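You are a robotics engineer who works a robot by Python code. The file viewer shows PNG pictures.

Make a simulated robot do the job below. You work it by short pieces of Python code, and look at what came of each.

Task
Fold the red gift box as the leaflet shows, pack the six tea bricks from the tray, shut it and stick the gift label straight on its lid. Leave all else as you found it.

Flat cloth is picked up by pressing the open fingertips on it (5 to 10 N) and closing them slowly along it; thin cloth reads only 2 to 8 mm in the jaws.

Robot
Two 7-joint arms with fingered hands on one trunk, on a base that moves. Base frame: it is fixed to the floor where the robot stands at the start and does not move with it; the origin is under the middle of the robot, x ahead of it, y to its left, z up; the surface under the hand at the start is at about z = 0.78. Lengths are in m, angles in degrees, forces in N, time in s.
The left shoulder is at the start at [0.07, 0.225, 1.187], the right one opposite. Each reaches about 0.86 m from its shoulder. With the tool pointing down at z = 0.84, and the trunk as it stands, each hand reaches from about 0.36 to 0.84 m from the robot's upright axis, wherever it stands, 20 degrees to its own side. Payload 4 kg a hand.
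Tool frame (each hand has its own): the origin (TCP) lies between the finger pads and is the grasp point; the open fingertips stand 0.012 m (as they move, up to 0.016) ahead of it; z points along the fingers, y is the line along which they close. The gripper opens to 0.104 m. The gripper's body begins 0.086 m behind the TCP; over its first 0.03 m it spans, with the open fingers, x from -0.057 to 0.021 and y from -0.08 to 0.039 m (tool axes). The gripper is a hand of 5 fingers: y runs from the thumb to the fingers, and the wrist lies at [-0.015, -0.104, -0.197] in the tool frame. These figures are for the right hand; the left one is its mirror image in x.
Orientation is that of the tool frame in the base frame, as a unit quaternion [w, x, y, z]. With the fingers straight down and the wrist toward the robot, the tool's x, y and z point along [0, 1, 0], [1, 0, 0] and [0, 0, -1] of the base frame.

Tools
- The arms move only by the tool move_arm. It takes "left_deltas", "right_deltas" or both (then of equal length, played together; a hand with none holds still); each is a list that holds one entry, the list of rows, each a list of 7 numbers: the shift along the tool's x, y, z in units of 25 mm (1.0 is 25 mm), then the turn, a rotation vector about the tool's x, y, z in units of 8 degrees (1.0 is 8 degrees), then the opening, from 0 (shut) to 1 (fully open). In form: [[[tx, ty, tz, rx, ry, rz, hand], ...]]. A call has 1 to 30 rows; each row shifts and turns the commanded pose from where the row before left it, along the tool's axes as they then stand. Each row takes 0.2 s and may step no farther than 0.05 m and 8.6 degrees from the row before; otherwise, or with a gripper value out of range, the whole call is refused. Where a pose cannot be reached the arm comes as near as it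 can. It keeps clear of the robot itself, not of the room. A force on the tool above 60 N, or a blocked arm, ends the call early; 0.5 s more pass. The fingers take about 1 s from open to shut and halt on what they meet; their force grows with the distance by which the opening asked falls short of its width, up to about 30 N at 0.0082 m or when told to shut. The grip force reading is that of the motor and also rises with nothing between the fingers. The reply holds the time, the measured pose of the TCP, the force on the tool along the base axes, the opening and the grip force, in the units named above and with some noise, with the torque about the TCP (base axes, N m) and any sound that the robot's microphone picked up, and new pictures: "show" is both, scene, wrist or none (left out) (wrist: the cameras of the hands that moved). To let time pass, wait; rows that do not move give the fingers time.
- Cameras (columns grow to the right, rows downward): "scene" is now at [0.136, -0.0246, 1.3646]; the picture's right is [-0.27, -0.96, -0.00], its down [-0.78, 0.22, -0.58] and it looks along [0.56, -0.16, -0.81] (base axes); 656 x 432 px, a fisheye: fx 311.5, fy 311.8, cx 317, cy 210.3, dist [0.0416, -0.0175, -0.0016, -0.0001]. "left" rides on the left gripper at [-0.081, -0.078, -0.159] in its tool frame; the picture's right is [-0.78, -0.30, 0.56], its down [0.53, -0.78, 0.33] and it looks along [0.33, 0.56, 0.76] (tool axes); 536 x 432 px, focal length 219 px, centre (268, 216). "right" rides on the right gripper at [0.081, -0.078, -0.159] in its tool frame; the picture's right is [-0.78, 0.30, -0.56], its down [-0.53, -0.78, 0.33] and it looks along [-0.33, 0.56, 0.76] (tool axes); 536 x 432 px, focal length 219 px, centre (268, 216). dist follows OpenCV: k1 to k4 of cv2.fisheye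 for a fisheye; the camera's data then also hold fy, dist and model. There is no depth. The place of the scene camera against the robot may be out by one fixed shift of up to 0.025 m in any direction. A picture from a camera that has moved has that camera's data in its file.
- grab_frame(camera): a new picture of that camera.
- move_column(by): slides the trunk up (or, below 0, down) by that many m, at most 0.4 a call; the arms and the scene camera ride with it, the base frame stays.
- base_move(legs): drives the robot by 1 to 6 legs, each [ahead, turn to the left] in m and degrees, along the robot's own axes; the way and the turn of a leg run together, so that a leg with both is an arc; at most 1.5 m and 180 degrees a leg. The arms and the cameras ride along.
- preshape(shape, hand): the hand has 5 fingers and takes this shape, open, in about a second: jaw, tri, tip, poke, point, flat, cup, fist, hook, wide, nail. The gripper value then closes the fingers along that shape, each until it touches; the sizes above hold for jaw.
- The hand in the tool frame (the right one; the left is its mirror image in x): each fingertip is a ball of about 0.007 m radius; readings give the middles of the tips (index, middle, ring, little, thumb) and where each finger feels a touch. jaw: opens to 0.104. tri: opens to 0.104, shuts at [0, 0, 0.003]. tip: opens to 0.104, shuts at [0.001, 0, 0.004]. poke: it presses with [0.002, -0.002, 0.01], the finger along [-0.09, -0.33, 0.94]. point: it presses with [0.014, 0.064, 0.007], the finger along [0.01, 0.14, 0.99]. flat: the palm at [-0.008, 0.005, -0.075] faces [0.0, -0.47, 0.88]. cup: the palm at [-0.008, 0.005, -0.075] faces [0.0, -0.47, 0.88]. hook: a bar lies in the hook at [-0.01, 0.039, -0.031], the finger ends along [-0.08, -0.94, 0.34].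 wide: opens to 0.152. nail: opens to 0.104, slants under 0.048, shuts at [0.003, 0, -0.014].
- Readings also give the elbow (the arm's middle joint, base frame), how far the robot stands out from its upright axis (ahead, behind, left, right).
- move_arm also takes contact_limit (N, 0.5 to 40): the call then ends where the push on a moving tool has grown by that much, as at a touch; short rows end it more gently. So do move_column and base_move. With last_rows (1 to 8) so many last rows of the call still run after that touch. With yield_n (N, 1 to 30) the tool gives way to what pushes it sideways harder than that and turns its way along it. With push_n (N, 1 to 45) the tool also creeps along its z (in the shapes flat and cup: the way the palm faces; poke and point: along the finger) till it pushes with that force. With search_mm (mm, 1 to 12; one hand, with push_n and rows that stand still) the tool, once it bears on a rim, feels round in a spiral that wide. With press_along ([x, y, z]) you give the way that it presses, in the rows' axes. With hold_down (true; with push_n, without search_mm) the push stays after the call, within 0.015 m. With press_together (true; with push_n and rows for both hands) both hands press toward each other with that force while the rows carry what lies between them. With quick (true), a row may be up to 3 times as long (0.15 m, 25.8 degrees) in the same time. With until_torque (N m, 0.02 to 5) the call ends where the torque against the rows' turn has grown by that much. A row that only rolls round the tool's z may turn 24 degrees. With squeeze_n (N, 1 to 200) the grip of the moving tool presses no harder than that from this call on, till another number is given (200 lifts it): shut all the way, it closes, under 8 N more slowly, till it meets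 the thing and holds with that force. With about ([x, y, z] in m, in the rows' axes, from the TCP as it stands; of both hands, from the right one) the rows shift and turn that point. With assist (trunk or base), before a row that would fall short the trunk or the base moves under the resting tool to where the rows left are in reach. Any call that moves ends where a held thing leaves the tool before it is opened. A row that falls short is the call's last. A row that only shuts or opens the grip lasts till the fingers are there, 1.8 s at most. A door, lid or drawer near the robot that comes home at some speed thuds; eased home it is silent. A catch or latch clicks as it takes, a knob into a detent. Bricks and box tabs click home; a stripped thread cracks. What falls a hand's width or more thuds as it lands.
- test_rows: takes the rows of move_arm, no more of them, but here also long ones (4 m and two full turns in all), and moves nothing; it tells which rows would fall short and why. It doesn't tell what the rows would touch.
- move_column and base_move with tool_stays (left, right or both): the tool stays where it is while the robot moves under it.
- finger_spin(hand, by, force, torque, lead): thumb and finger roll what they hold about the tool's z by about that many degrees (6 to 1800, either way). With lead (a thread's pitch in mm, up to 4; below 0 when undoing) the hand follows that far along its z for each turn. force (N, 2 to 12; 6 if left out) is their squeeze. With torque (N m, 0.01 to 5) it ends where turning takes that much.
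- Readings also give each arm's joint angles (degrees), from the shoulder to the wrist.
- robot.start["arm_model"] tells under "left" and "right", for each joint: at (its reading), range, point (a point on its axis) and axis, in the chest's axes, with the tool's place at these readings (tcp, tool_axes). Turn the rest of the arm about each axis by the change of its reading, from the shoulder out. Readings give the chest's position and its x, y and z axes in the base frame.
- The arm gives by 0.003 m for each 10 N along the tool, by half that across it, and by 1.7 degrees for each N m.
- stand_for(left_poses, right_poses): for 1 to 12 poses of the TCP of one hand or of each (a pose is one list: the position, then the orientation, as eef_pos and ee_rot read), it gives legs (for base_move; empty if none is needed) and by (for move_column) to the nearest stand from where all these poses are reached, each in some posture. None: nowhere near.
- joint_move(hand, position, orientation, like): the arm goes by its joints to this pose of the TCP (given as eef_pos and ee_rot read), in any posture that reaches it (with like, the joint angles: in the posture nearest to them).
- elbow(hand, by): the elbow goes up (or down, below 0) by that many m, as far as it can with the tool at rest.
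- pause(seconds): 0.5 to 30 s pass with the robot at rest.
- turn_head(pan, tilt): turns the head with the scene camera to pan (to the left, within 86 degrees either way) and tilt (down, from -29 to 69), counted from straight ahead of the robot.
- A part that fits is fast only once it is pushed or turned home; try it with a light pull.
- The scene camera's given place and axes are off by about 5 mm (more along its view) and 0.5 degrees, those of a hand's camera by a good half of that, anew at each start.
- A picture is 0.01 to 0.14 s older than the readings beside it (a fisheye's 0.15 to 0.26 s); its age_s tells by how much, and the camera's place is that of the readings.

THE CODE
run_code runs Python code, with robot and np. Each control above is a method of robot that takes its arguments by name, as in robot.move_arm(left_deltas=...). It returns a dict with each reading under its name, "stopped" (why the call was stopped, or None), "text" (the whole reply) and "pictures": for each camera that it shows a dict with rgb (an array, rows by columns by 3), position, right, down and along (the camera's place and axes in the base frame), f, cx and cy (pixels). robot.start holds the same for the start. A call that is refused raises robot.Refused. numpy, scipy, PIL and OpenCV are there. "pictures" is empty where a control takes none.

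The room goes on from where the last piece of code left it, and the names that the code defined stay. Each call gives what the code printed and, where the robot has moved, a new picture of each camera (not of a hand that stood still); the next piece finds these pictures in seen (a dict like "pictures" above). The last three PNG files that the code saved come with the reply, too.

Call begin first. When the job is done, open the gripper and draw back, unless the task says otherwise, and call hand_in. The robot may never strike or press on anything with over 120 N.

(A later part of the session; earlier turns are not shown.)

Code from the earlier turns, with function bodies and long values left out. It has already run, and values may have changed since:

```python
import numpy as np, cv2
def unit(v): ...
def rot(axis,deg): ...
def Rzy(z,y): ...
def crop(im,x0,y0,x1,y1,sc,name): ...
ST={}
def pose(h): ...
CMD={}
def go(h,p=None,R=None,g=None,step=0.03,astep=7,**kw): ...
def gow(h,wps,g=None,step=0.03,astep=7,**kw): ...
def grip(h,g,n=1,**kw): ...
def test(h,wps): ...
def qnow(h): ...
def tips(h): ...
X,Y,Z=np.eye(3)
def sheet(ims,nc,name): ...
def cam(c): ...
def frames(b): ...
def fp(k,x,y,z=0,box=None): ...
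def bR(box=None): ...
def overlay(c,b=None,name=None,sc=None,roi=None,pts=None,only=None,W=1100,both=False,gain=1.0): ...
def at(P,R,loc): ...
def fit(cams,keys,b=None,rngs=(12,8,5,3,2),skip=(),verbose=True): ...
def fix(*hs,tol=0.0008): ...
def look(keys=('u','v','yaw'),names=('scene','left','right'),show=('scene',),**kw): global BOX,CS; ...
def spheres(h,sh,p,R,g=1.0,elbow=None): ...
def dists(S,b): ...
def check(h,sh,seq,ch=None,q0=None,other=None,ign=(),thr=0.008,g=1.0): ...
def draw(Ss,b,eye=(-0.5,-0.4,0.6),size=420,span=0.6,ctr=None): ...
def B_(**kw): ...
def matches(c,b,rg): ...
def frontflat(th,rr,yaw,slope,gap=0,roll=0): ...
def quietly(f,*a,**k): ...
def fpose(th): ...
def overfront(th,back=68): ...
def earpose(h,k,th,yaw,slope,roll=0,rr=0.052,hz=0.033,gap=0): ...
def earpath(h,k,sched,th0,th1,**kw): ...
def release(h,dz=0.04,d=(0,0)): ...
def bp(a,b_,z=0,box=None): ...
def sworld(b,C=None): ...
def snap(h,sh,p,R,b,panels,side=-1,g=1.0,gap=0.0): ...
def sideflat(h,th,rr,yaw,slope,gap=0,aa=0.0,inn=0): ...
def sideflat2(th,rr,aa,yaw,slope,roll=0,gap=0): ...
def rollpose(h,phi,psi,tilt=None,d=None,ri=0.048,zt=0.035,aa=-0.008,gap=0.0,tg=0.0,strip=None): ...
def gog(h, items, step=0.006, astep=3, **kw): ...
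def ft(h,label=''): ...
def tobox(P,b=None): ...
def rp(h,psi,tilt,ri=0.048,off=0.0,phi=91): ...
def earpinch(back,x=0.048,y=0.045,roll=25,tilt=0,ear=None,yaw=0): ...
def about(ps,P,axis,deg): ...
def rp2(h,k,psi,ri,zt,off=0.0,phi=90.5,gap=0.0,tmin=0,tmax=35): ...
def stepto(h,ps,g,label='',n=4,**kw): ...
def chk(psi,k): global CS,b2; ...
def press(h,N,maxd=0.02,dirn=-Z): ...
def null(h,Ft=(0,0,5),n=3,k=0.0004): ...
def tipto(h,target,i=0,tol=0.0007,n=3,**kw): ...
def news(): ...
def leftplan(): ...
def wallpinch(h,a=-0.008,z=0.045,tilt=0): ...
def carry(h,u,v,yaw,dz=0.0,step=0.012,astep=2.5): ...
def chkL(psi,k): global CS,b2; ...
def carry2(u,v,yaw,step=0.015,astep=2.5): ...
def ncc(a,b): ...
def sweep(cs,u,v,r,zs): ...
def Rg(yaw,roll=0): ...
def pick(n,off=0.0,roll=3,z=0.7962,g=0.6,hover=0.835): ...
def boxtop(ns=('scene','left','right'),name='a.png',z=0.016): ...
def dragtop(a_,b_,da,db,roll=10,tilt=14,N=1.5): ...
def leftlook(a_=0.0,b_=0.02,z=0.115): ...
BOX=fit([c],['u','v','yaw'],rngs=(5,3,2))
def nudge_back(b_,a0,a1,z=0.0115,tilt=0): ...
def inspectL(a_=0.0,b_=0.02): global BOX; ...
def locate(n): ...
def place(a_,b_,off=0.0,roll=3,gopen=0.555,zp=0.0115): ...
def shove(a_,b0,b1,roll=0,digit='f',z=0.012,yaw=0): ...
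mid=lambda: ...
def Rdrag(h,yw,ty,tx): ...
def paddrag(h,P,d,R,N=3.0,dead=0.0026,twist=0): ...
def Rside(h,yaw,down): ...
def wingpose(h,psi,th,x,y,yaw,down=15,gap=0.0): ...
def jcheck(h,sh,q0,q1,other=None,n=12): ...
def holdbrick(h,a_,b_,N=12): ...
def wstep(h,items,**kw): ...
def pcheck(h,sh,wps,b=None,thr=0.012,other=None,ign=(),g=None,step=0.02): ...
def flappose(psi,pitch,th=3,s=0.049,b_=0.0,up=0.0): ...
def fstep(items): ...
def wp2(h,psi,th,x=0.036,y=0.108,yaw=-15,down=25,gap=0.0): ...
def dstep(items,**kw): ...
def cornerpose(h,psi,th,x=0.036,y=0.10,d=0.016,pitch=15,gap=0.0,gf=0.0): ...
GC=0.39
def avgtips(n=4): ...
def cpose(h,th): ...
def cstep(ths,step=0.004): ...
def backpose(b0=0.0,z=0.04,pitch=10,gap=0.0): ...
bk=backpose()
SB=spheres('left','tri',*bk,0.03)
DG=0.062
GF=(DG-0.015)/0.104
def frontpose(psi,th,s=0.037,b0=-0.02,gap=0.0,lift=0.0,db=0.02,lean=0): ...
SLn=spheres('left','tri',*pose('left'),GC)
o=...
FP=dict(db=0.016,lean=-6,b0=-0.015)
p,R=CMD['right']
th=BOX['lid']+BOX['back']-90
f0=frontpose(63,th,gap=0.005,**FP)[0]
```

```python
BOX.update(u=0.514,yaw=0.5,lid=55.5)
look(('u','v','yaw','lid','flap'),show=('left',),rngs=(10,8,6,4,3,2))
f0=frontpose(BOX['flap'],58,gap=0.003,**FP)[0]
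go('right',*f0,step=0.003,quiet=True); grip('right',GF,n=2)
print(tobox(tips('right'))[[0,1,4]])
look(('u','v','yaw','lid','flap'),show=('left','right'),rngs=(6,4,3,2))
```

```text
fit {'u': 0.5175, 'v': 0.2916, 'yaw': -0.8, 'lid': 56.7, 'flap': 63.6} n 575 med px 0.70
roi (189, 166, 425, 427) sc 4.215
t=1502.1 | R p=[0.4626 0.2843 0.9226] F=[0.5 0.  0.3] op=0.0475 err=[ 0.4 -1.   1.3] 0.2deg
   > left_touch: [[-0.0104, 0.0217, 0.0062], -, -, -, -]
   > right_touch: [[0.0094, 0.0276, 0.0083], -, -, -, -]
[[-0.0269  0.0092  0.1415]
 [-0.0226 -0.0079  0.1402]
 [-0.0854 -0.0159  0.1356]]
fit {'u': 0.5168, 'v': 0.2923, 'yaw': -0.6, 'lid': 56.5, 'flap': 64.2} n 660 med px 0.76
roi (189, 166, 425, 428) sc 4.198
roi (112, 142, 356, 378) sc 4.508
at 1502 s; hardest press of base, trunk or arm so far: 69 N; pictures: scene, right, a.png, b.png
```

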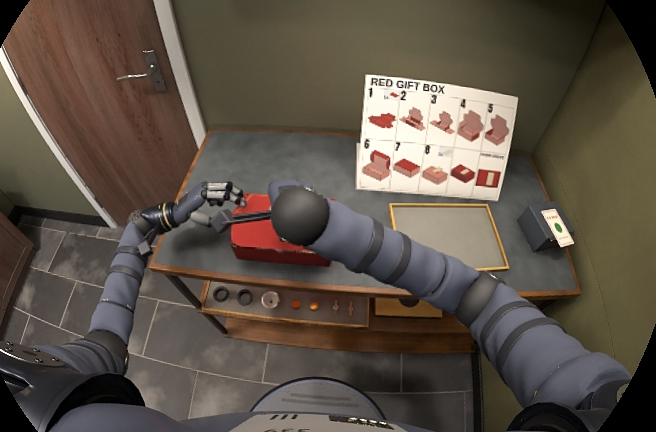

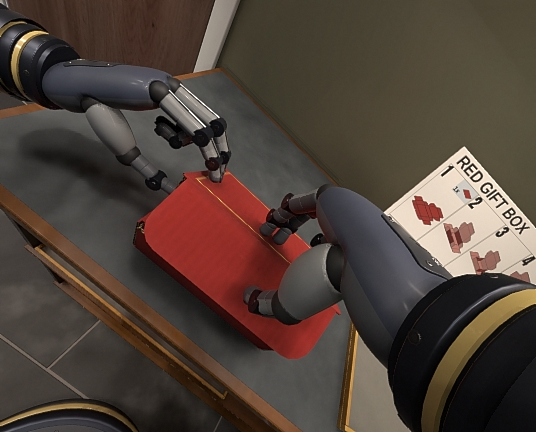

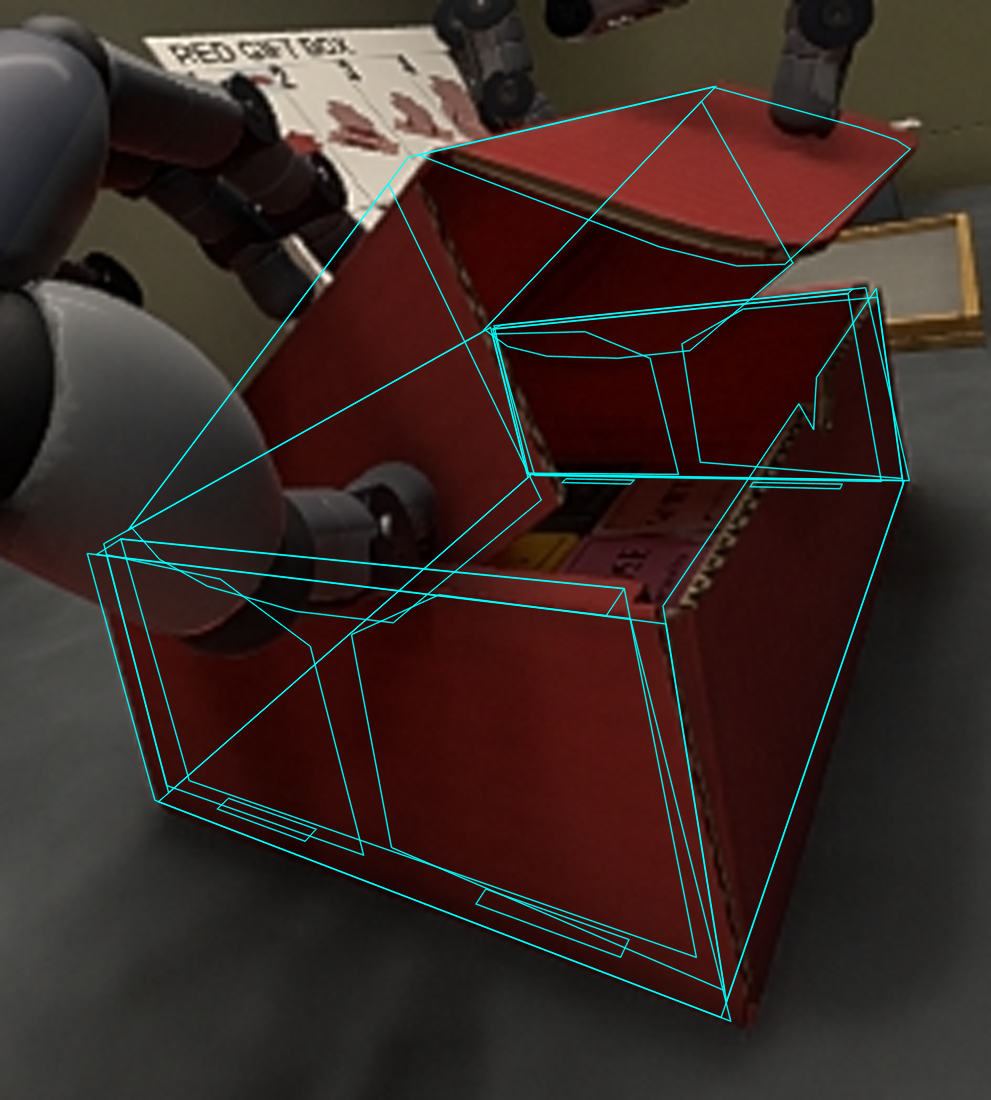

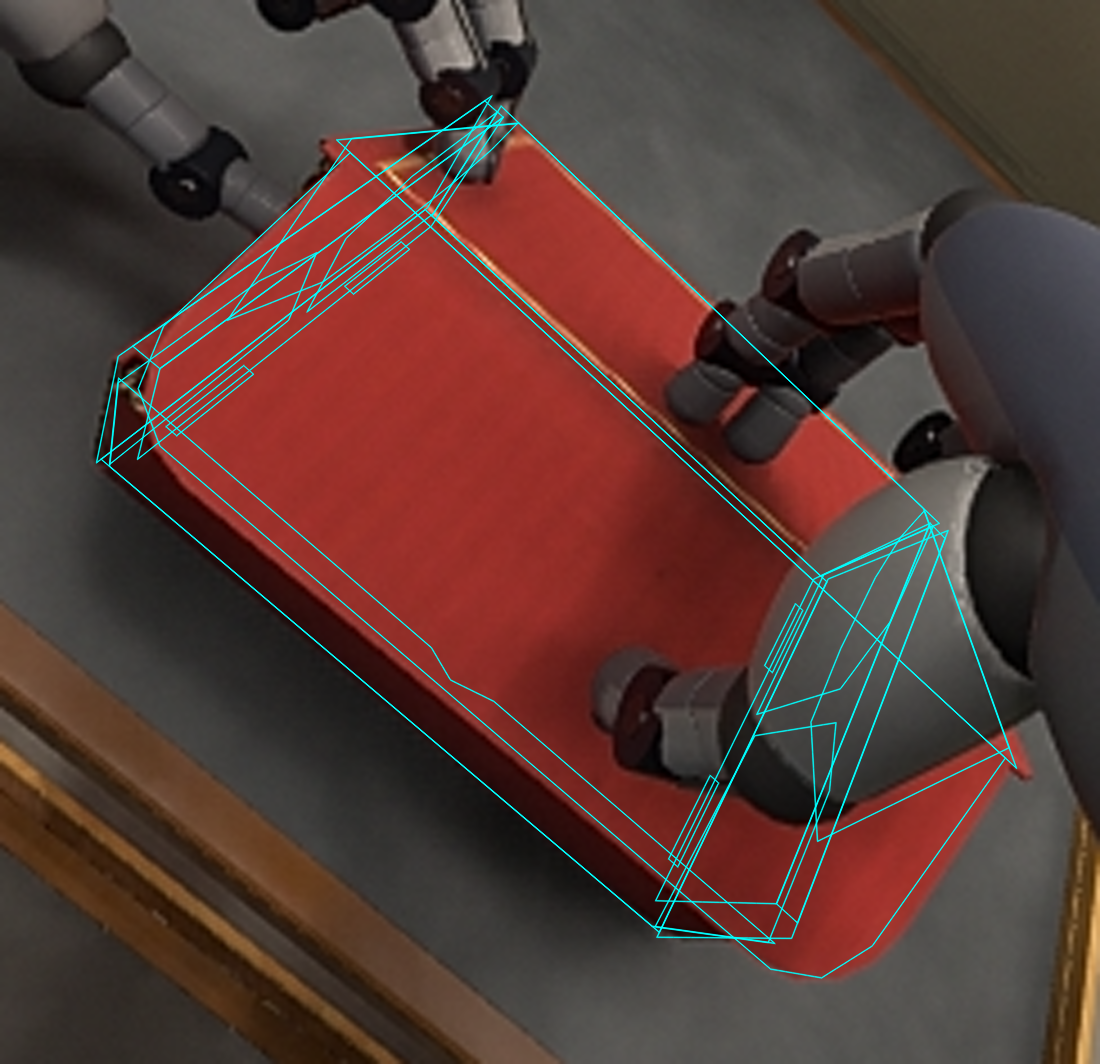

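```python
go('right',CMD['right'][0]+[-0.001,0,-0.003],quiet=True)
p,R=CMD['left']
gow('left',[(p+[0.002,0.008,0.008],R)],step=0.004,quiet=True)
gow('left',[(p+[0.003,0.03,0.025],R),(p+[0.0,0.05,0.06],R)],step=0.015,quiet=True)
print(np.round(ST['right_force'],1),ST['right_touch'])
CS={n:cam(n) for n in('scene','left','right')}
BOX.update(u=0.514,yaw=0); BOX=fit([CS['left']],['u','v','yaw','lid','flap'],rngs=(8,6,4,3,2)); overlay(CS['left'],name='a.png',gain=1.5)
bk=backpose(b0=-0.005,gap=0.008); SRn=spheres('right','tri',*pose('right'),GF,ST['right_elbow'])
wl=[(bk[0]+[0.01,0.09,0.13],bk[1]),(bk[0]+[0.01,0.0,0.07],bk[1]),bk]
pcheck('left','tri',wl,other=SRn,thr=0.03,g=0.1); test('left',wl)
```

```text
[0.9 0.6 2.1] [[0.0088, 0.0271, 0.0094], [-0.0042, 0.0291, 0.0121], None, None, None]
fit {'u': 0.5172, 'v': 0.2921, 'yaw': 0.3, 'lid': 58.4, 'flap': 62.4} n 282 med px 0.67
roi (233, 201, 440, 432) sc 4.762
left ik 0mm margin 29 [ 48  19 -41  61  73 -71 -75] lid/index2@18:8 lid/index2@17:13 lid/index3@16:19 lid/index3@15:30
every row is in reach
left fingertips at the last pose, as now bent (base frame): [[0.658, 0.099, 0.821], [0.676, 0.095, 0.824], [0.689, 0.127, 0.885], [0.699, 0.126, 0.894], [0.68, 0.152, 0.824]]
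at 1505 s; hardest press of base, trunk or arm so far: 69 N; pictures: scene, right, left, a.png
```

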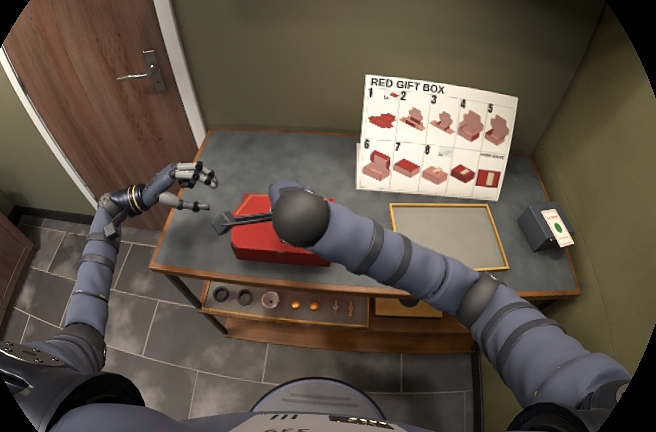

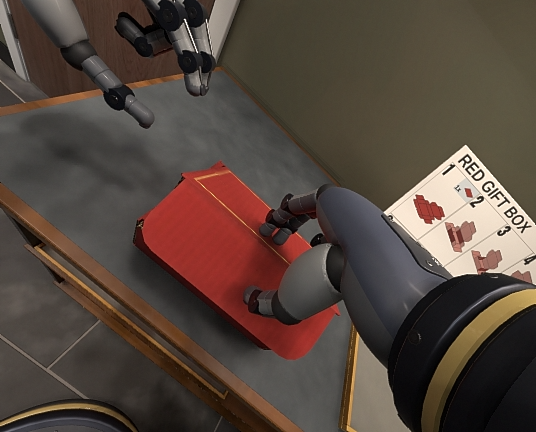

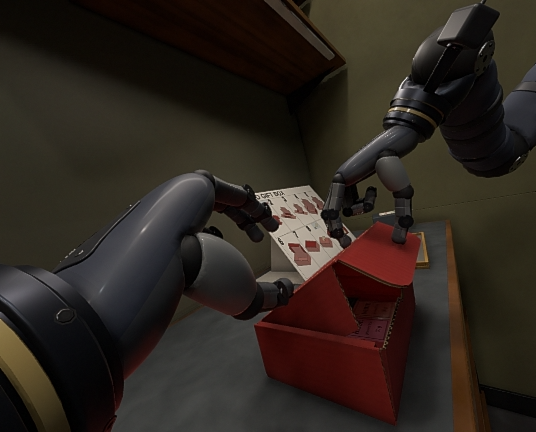

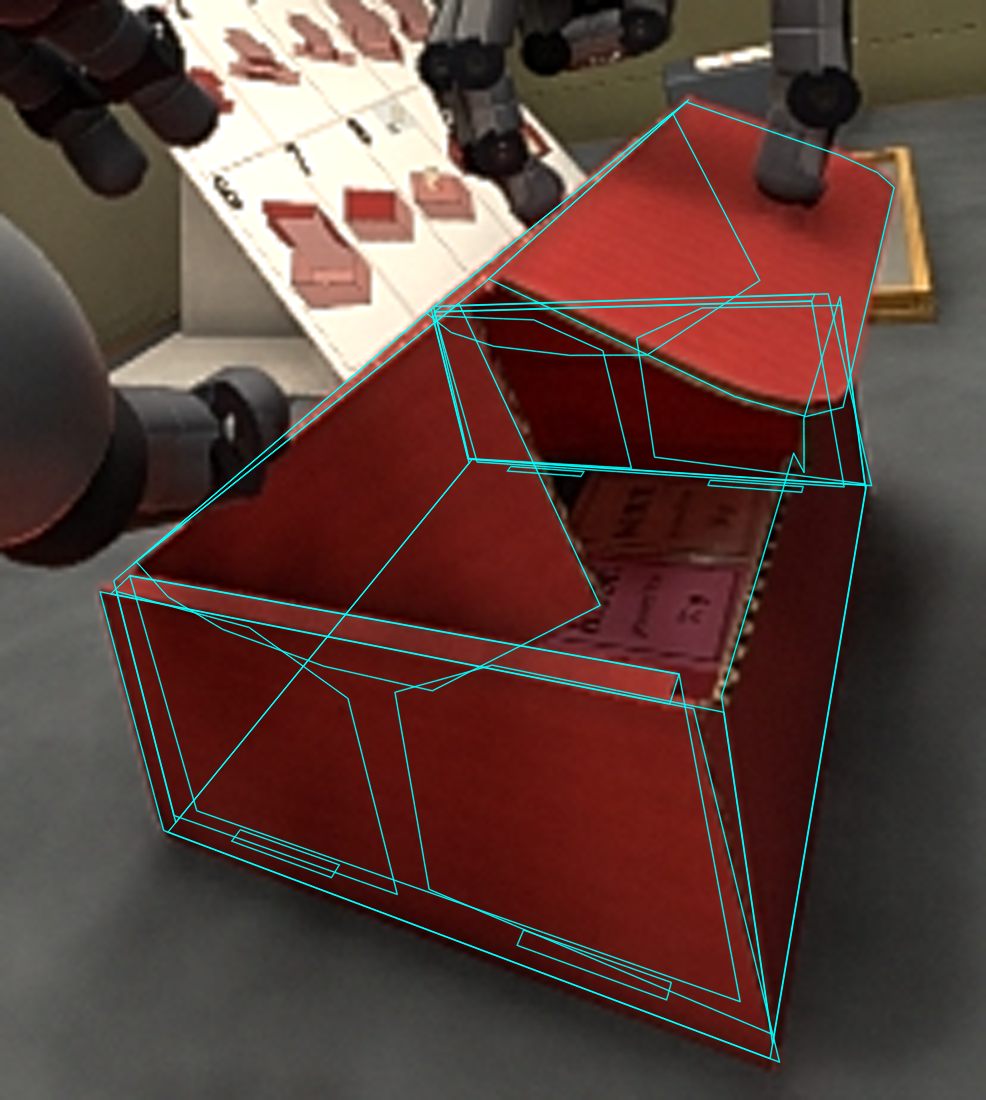

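```python
gow('left',wl,g=0.03,step=0.025,quiet=True); fix('left'); grip('left',0.0,n=1,squeeze_n=20,quiet=True)
print(tobox(tips('left'))[[0,1,4]])
CS={n:cam(n) for n in('scene','left','right')}
BOX=fit([CS['left'],CS['right']],['u','v','yaw','lid','flap'],rngs=(4,3,2)); overlay(CS['left'],name='a.png',gain=1.5)
bk=backpose(b0=-0.005,gap=0.001); go('left',*bk,step=0.002); print(tobox(tips('left'))[[0,1,4]],np.round(ST['right_force'],1))
```

```text
t=1509.9 | L p=[0.6189 0.2894 0.8271] F=[-0.5  0.7  0.7] op=0.0034 err=[0.6 1.7 0.7] 0.2deg
   > right_touch: [[0.0083, 0.0274, 0.009], -, -, -, -]
[[ 0.0944 -0.006   0.0405]
 [ 0.1107 -0.0073  0.0452]
 [ 0.1023  0.0015  0.0439]]
fit {'u': 0.5191, 'v': 0.2936, 'yaw': 0.6, 'lid': 58.1, 'flap': 56.0} n 240 med px 0.74
roi (222, 0, 536, 432) sc 2.546
t=1511.7 | L p=[0.6129 0.2906 0.8287] F=[ 0.7 -0.1  0.1] op=0.0001 err=[-0.1  1.1  2.3] 0.2deg
   > right_touch: [[0.0087, 0.0269, 0.009], -, -, -, -]
[[ 0.0886 -0.0083  0.0424]
 [ 0.102  -0.005   0.0472]
 [ 0.0927 -0.0017  0.0456]] [ 0.9 -0.5  1.1]
at 1512 s; hardest press of base, trunk or arm so far: 69 N; pictures: scene, left, a.png
```

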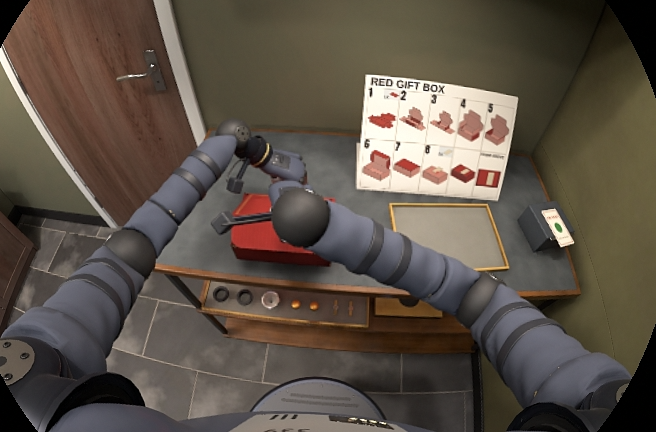

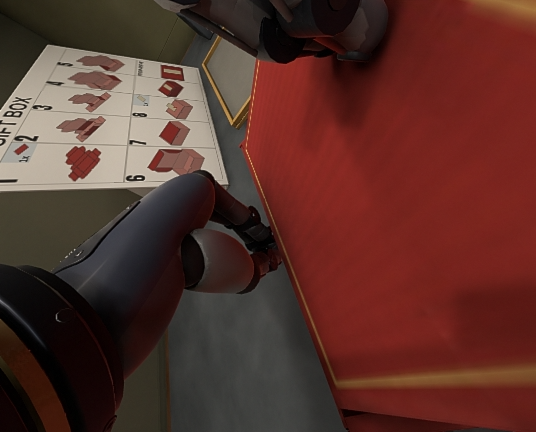

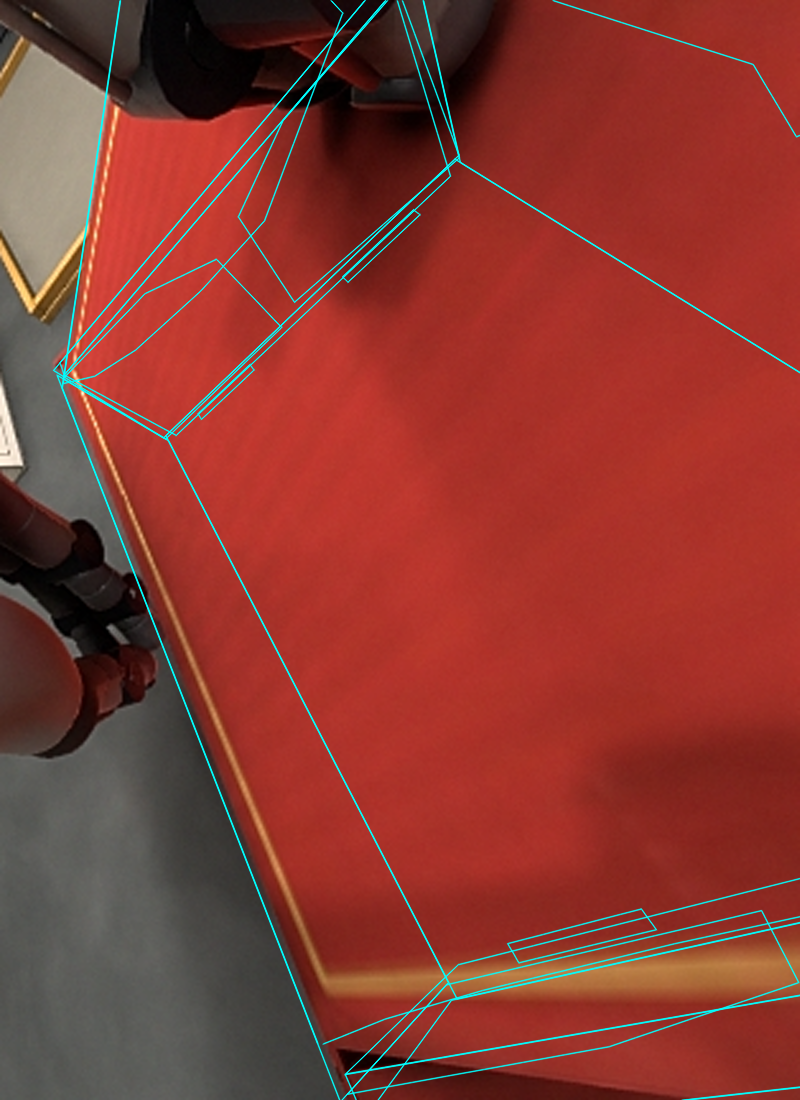

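```python
BOX.update(u=0.5172,v=0.2925,yaw=0.3,flap=63)
for i in range(3):
    go('left',CMD['left'][0]+[-0.0015,0,0],quiet=True); grip('left',0,n=1,quiet=True)
    tl=[t for t in (ST['left_touch'] if 'left_touch' in ST['text'] else [])]; print(np.round(ST['left_force'],1),tl,tobox(tips('left'))[0])
    if any(t is not None for t in tl[:2]) and any(t is not None and t[2]<-0.008 for t in tl): break
def estep(items,step=0.003,**kw):
    gow('right',[frontpose(ps,th,**FP,**kw)[0] for ps,th in items],step=step,astep=2,quiet=True); grip('right',GF,n=2,quiet=True)
    print(items[-1],'R',np.round(ST['right_force'],1),'L',np.round(ST['left_force'],1),'idx',tobox(tips('right'))[0],'thumb',tobox(tips('right'))[4],'Lidx',tobox(tips('left'))[0],[int(t is not None) for t in ST['right_touch']]); news()
estep([(66,59),(78,59)]); estep([(90,59)])
BOX.update(flap=85); CS={n:cam(n) for n in('scene','left','right')}
BOX=fit([CS['right']],['flap'],rngs=(12,8,4,3,2)); overlay(CS['right'],name='a.png',gain=1.3,only=['front','flap','lid','base']); overlay(CS['left'],name='b.png',gain=1.3,only=['lid','back','strip'])
```

```text
[ 0.5  0.3 -0.6] [[-0.0201, 0.0138, -0.0264], None, None, None, None] [ 0.0821 -0.0027  0.0406]
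(78, 59) R [-1.5  0.5  1.1] L [0.6 0.6 0.7] idx [-0.0281  0.007   0.1373] thumb [-0.0838 -0.0169  0.1217] Lidx [ 0.082  -0.0027  0.0407] [0, 0, 0, 0, 1]
(90, 59) R [-2.5 -0.6  2.3] L [ 0.1  0.  -0.2] idx [-0.0232  0.0064  0.1358] thumb [-0.0776 -0.0171  0.1157] Lidx [ 0.0819 -0.0027  0.0408] [0, 0, 0, 0, 1]
fit {'flap': 68.3} n 181 med px 0.99
roi (99, 153, 369, 403) sc 4.074
roi (218, 0, 536, 432) sc 2.546
at 1517 s; hardest press of base, trunk or arm so far: 69 N; pictures: scene, right, a.png, b.png
```

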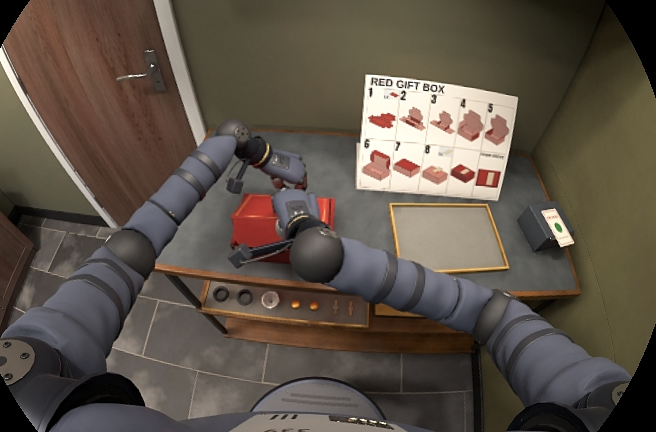

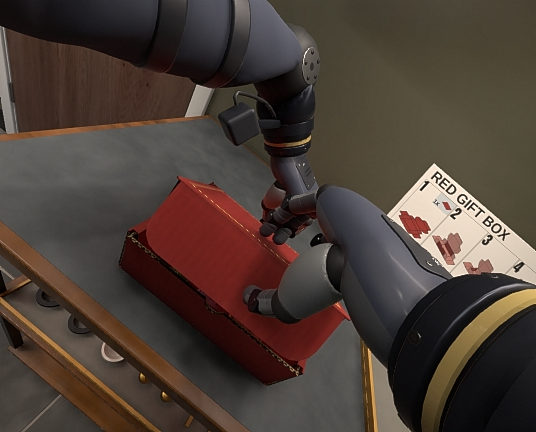

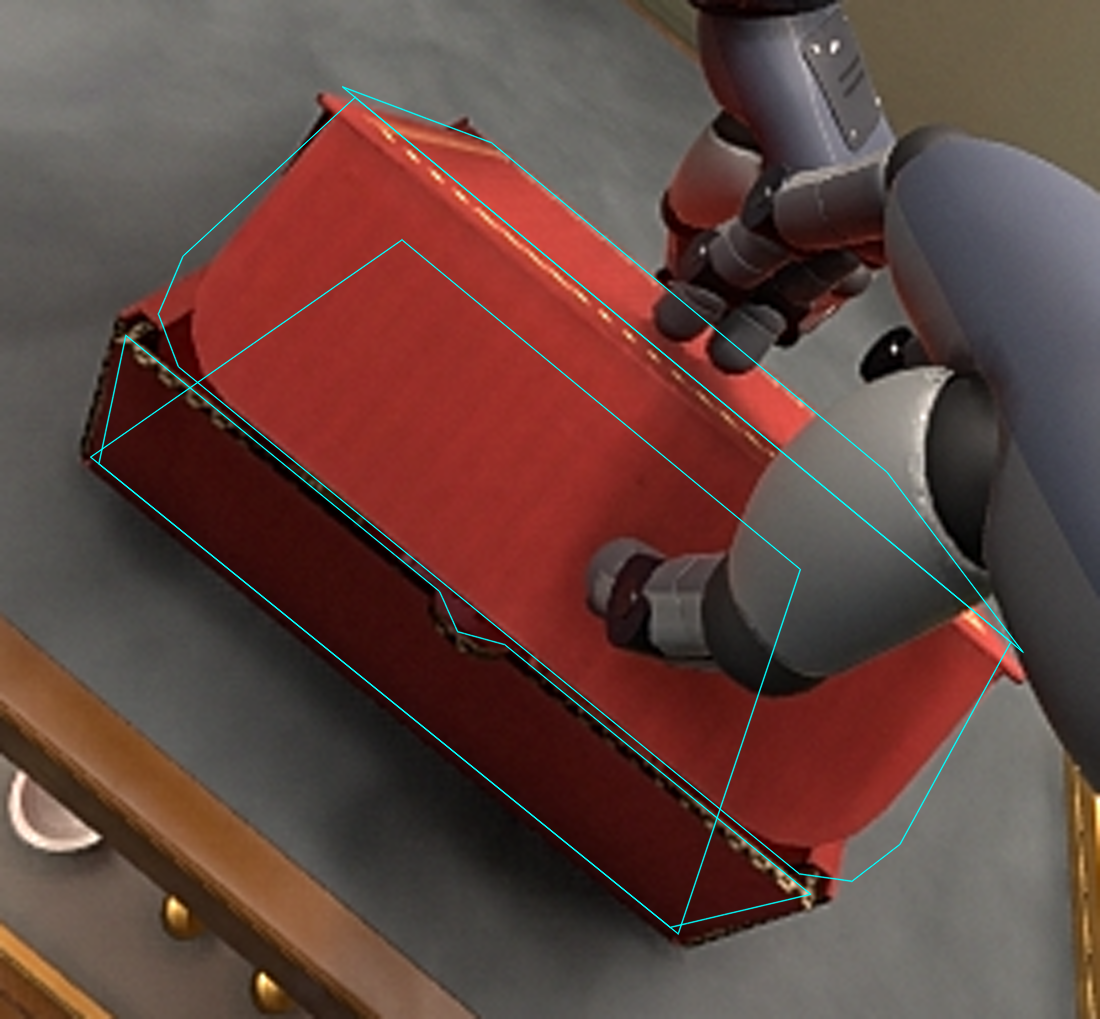

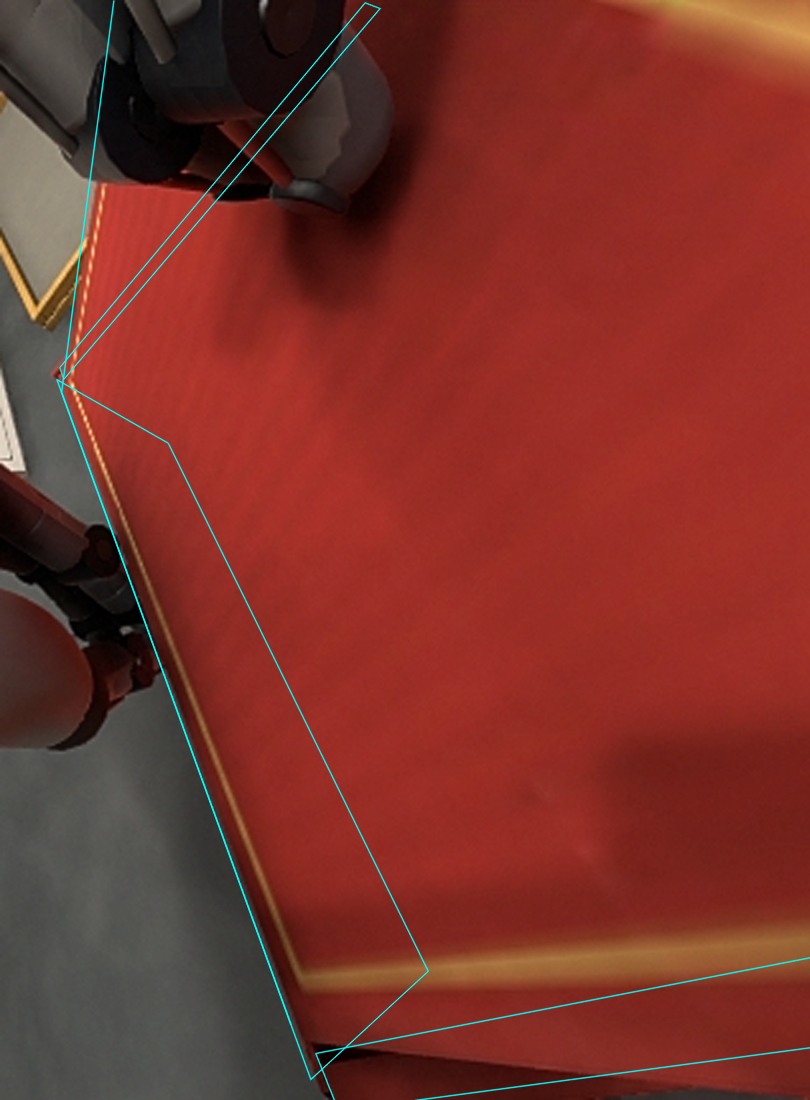

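```python
for l0,f0_ in((62,78),(65,72),(64,82)):
    BOX.update(lid=l0,flap=f0_); b=fit([CS['right'],CS['scene']],['lid','flap'],rngs=(6,4,3,2))
BOX=b
overlay(CS['right'],name='a.png',gain=1.3,only=['front','flap','lid','base'])
print('flap tip',tobox(fp('flap',0.063,0,-0.0025)),'rim',tobox(fp('front',0.068,0,0)))
F=frames(BOX)['flap']; print('thumb in flap frame',np.linalg.inv(F)@np.r_[tips('right')[4],1]); F=frames(BOX)['lid']; print('idx in lid',np.linalg.inv(F)@np.r_[tips('right')[0],1])
```

```text
fit {'lid': 59.3, 'flap': 78.5} n 400 med px 0.50
fit {'lid': 59.5, 'flap': 69.1} n 382 med px 0.59
fit {'lid': 59.3, 'flap': 78.6} n 400 med px 0.50
roi (99, 156, 367, 403) sc 4.104
flap tip [[-0.0923 -0.      0.0956]] rim [[-0.0768  0.      0.0678]]
thumb in flap frame [ 0.0382 -0.0171 -0.0053  1.    ]
idx in lid [ 0.1165  0.0064 -0.0089  1.    ]
at 1517 s; hardest press of base, trunk or arm so far: 69 N; pictures: a.png
```

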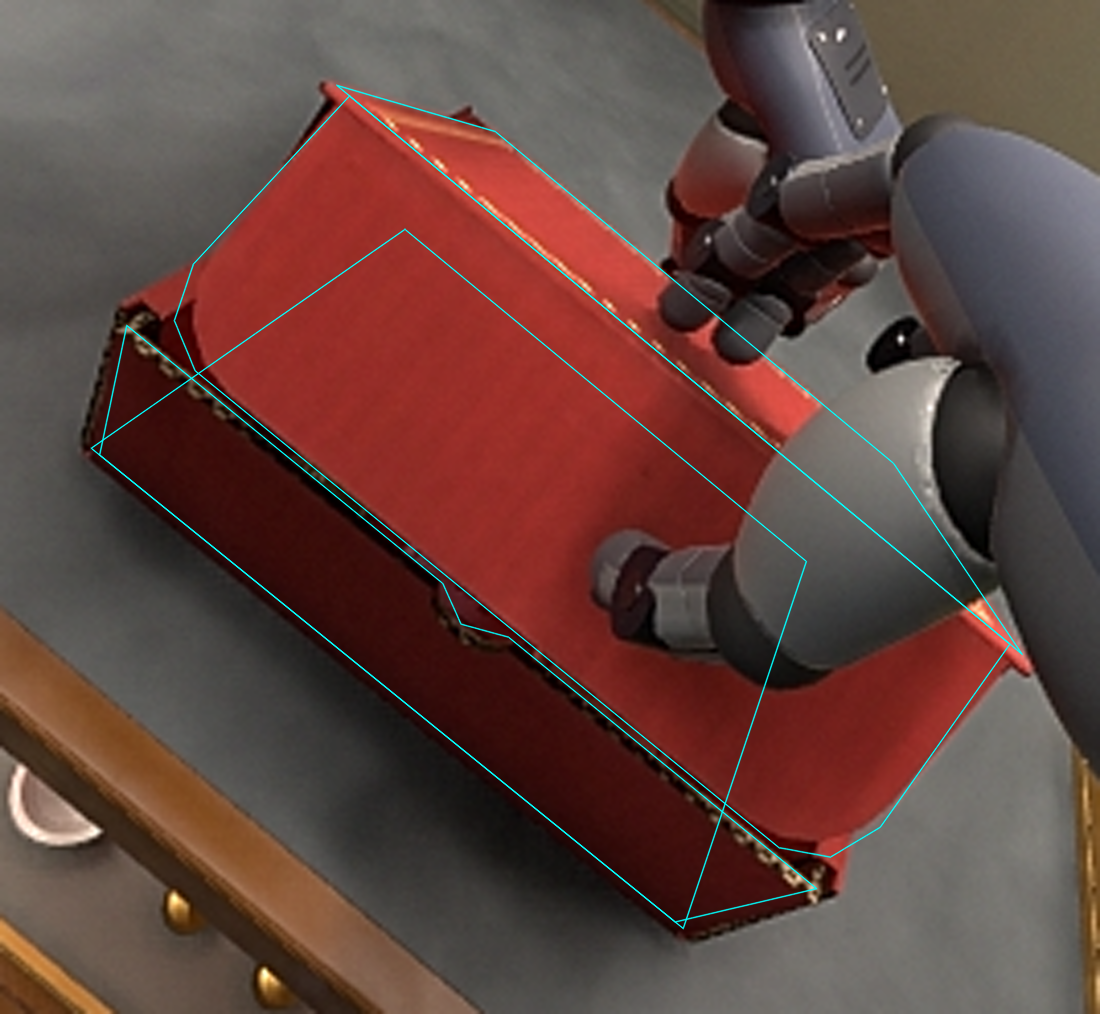

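```python
BOX.update(lid=61,flap=80)
estep([(100,58)]); estep([(108,58)])
BOX.update(flap=96); CS={n:cam(n) for n in('scene','left','right')}
for l0,f0_ in((62,96),(60,100),(64,92)):
    BOX.update(lid=l0,flap=f0_); b=fit([CS['right']],['lid','flap'],rngs=(4,3,2))
BOX=b
overlay(CS['right'],name='a.png',gain=1.3,only=['front','flap','lid','base'],both=False)
print('flap tip',tobox(fp('flap',0.063,0,-0.0025)))
crop(CS['right'],100,160,380,410,4,'b.png')
```

```text
(100, 58) R [-3.8  0.3  1.5] L [ 2.4  0.1 -0.4] idx [-0.0182  0.0074  0.1345] thumb [-0.072  -0.0156  0.1131] Lidx [ 0.082  -0.0027  0.0409] [0, 0, 0, 0, 1]
(108, 58) R [-4.1  0.8  1.5] L [ 2.7 -0.3 -0.4] idx [-0.0153  0.007   0.131 ] thumb [-0.0685 -0.0163  0.1098] Lidx [ 0.0837 -0.003   0.0412] [0, 0, 0, 0, 1]
fit {'lid': 59.8, 'flap': 89.0} n 203 med px 1.00
fit {'lid': 59.0, 'flap': 102.2} n 226 med px 0.75
fit {'lid': 61.8, 'flap': 84.9} n 154 med px 0.86
roi (93, 163, 366, 415) sc 4.029
flap tip [[-0.088  -0.      0.0841]]
at 1519 s; hardest press of base, trunk or arm so far: 69 N; pictures: scene, right, a.png, b.png
```

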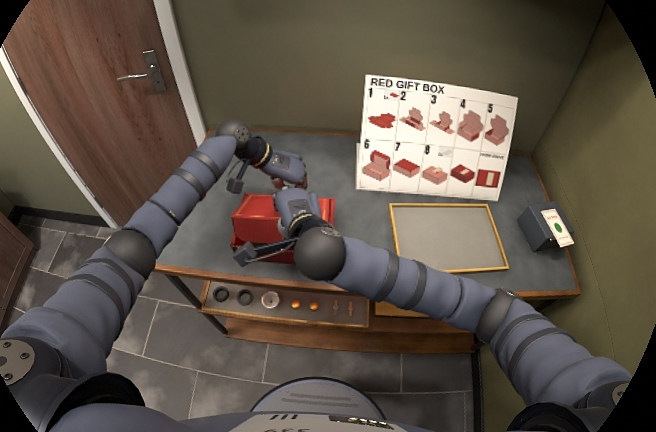

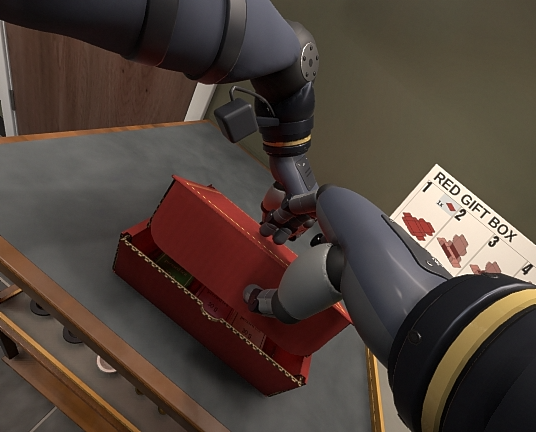

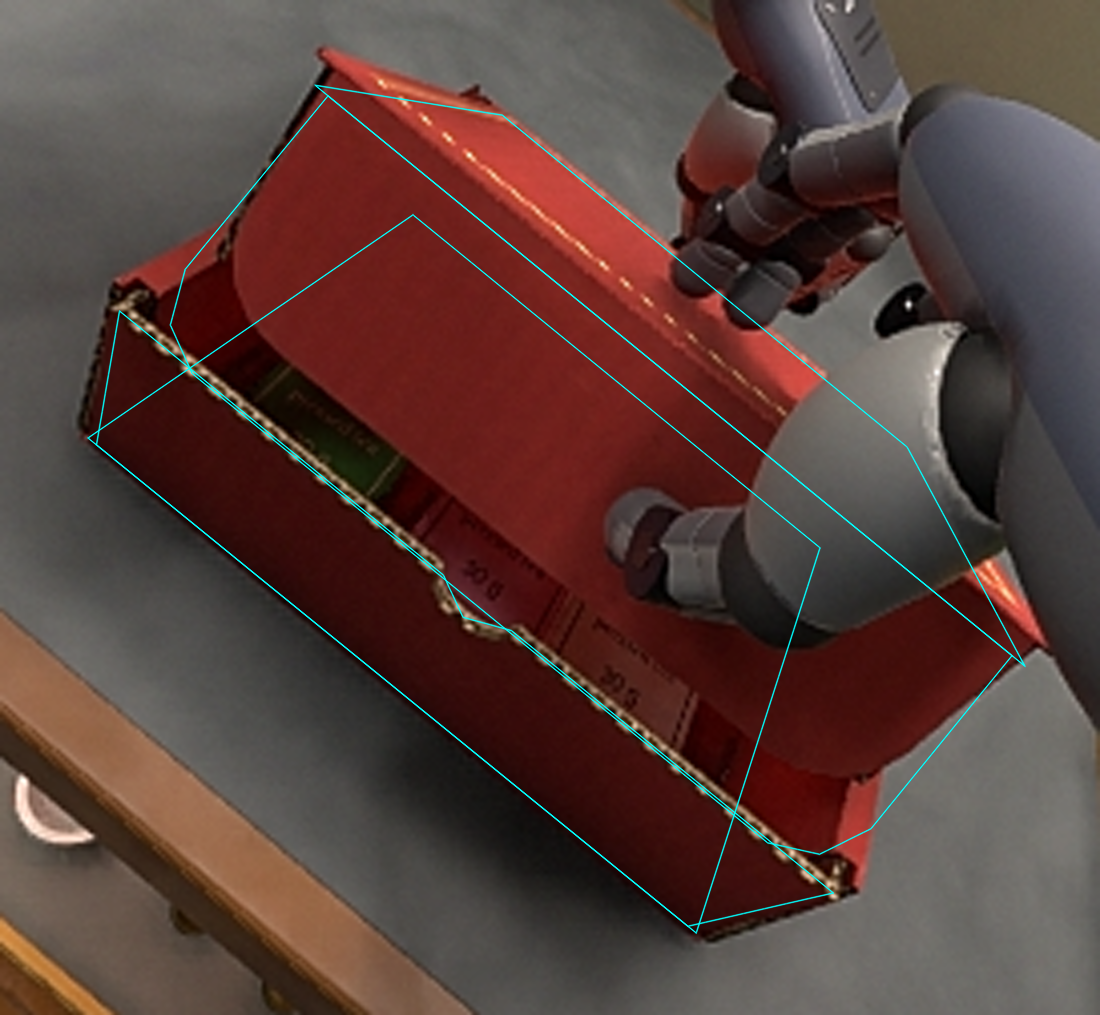

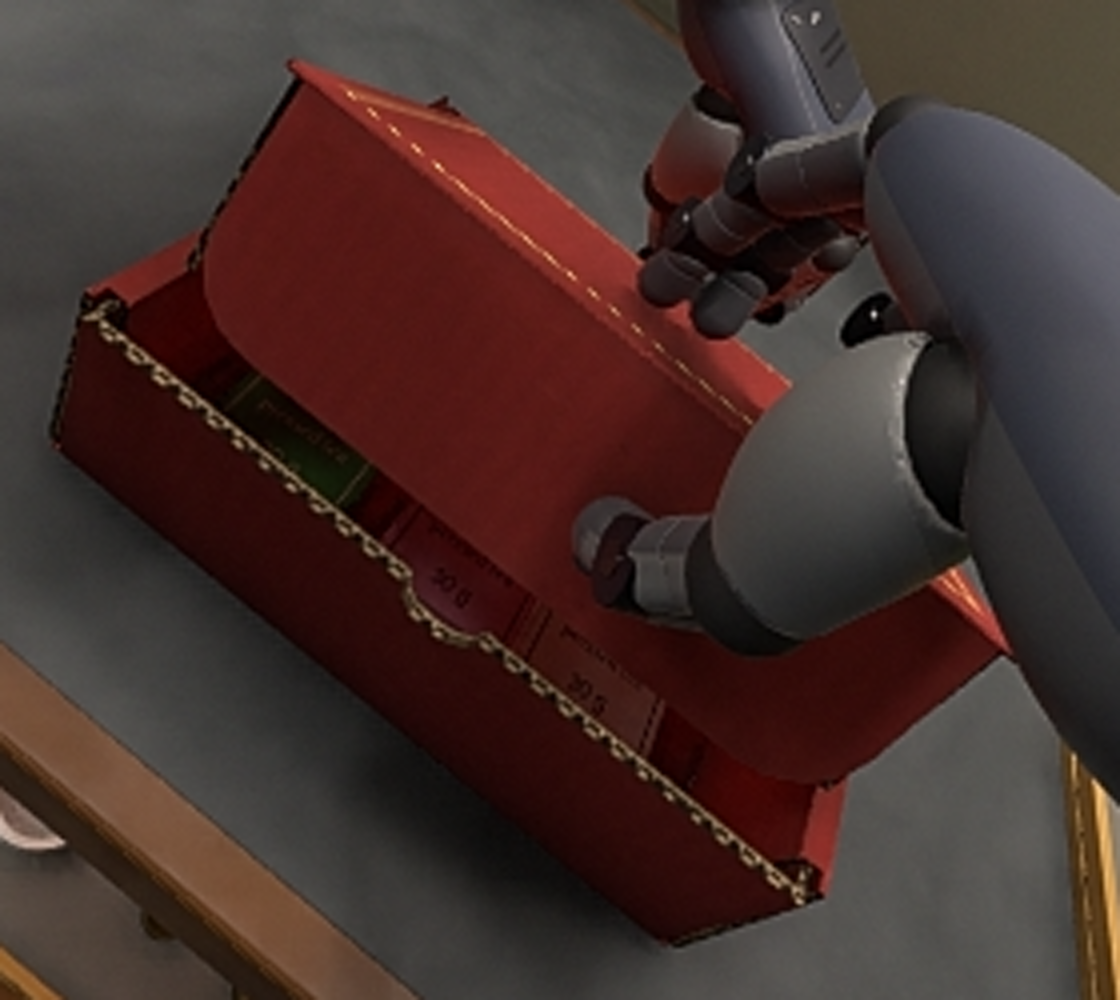

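```python
BOX.update(lid=59,flap=102)
estep([(107,61),(107,64)]); estep([(106,67),(106,70)])
CS={n:cam(n) for n in('scene','left','right')}
for l0,f0_ in((69,100),(67,102)):
    BOX.update(lid=l0,flap=f0_); b=fit([CS['right']],['lid','flap'],rngs=(4,3,2))
BOX=b
overlay(CS['right'],name='a.png',gain=1.3,only=['front','flap','lid','base'])
crop(CS['right'],100,160,380,410,4,'b.png')
```

```text
(107, 64) R [-2.8 -1.1  2.4] L [ 3.3 -0.2 -0.5] idx [-0.0183  0.0091  0.1232] thumb [-0.069  -0.014   0.0966] Lidx [ 0.0838 -0.0031  0.0412] [0, 0, 0, 0, 1]
(106, 70) R [-1.7  0.2  1.4] L [2.7 0.2 0.9] idx [-0.0248  0.0089  0.1134] thumb [-0.0737 -0.0149  0.0814] Lidx [ 0.0838 -0.0031  0.0411] [0, 0, 0, 0, 1]
fit {'lid': 69.6, 'flap': 100.0} n 166 med px 0.75
fit {'lid': 66.4, 'flap': 95.7} n 86 med px 1.19
roi (87, 147, 381, 422) sc 3.741
at 1524 s; hardest press of base, trunk or arm so far: 69 N; pictures: scene, right, a.png, b.png
```

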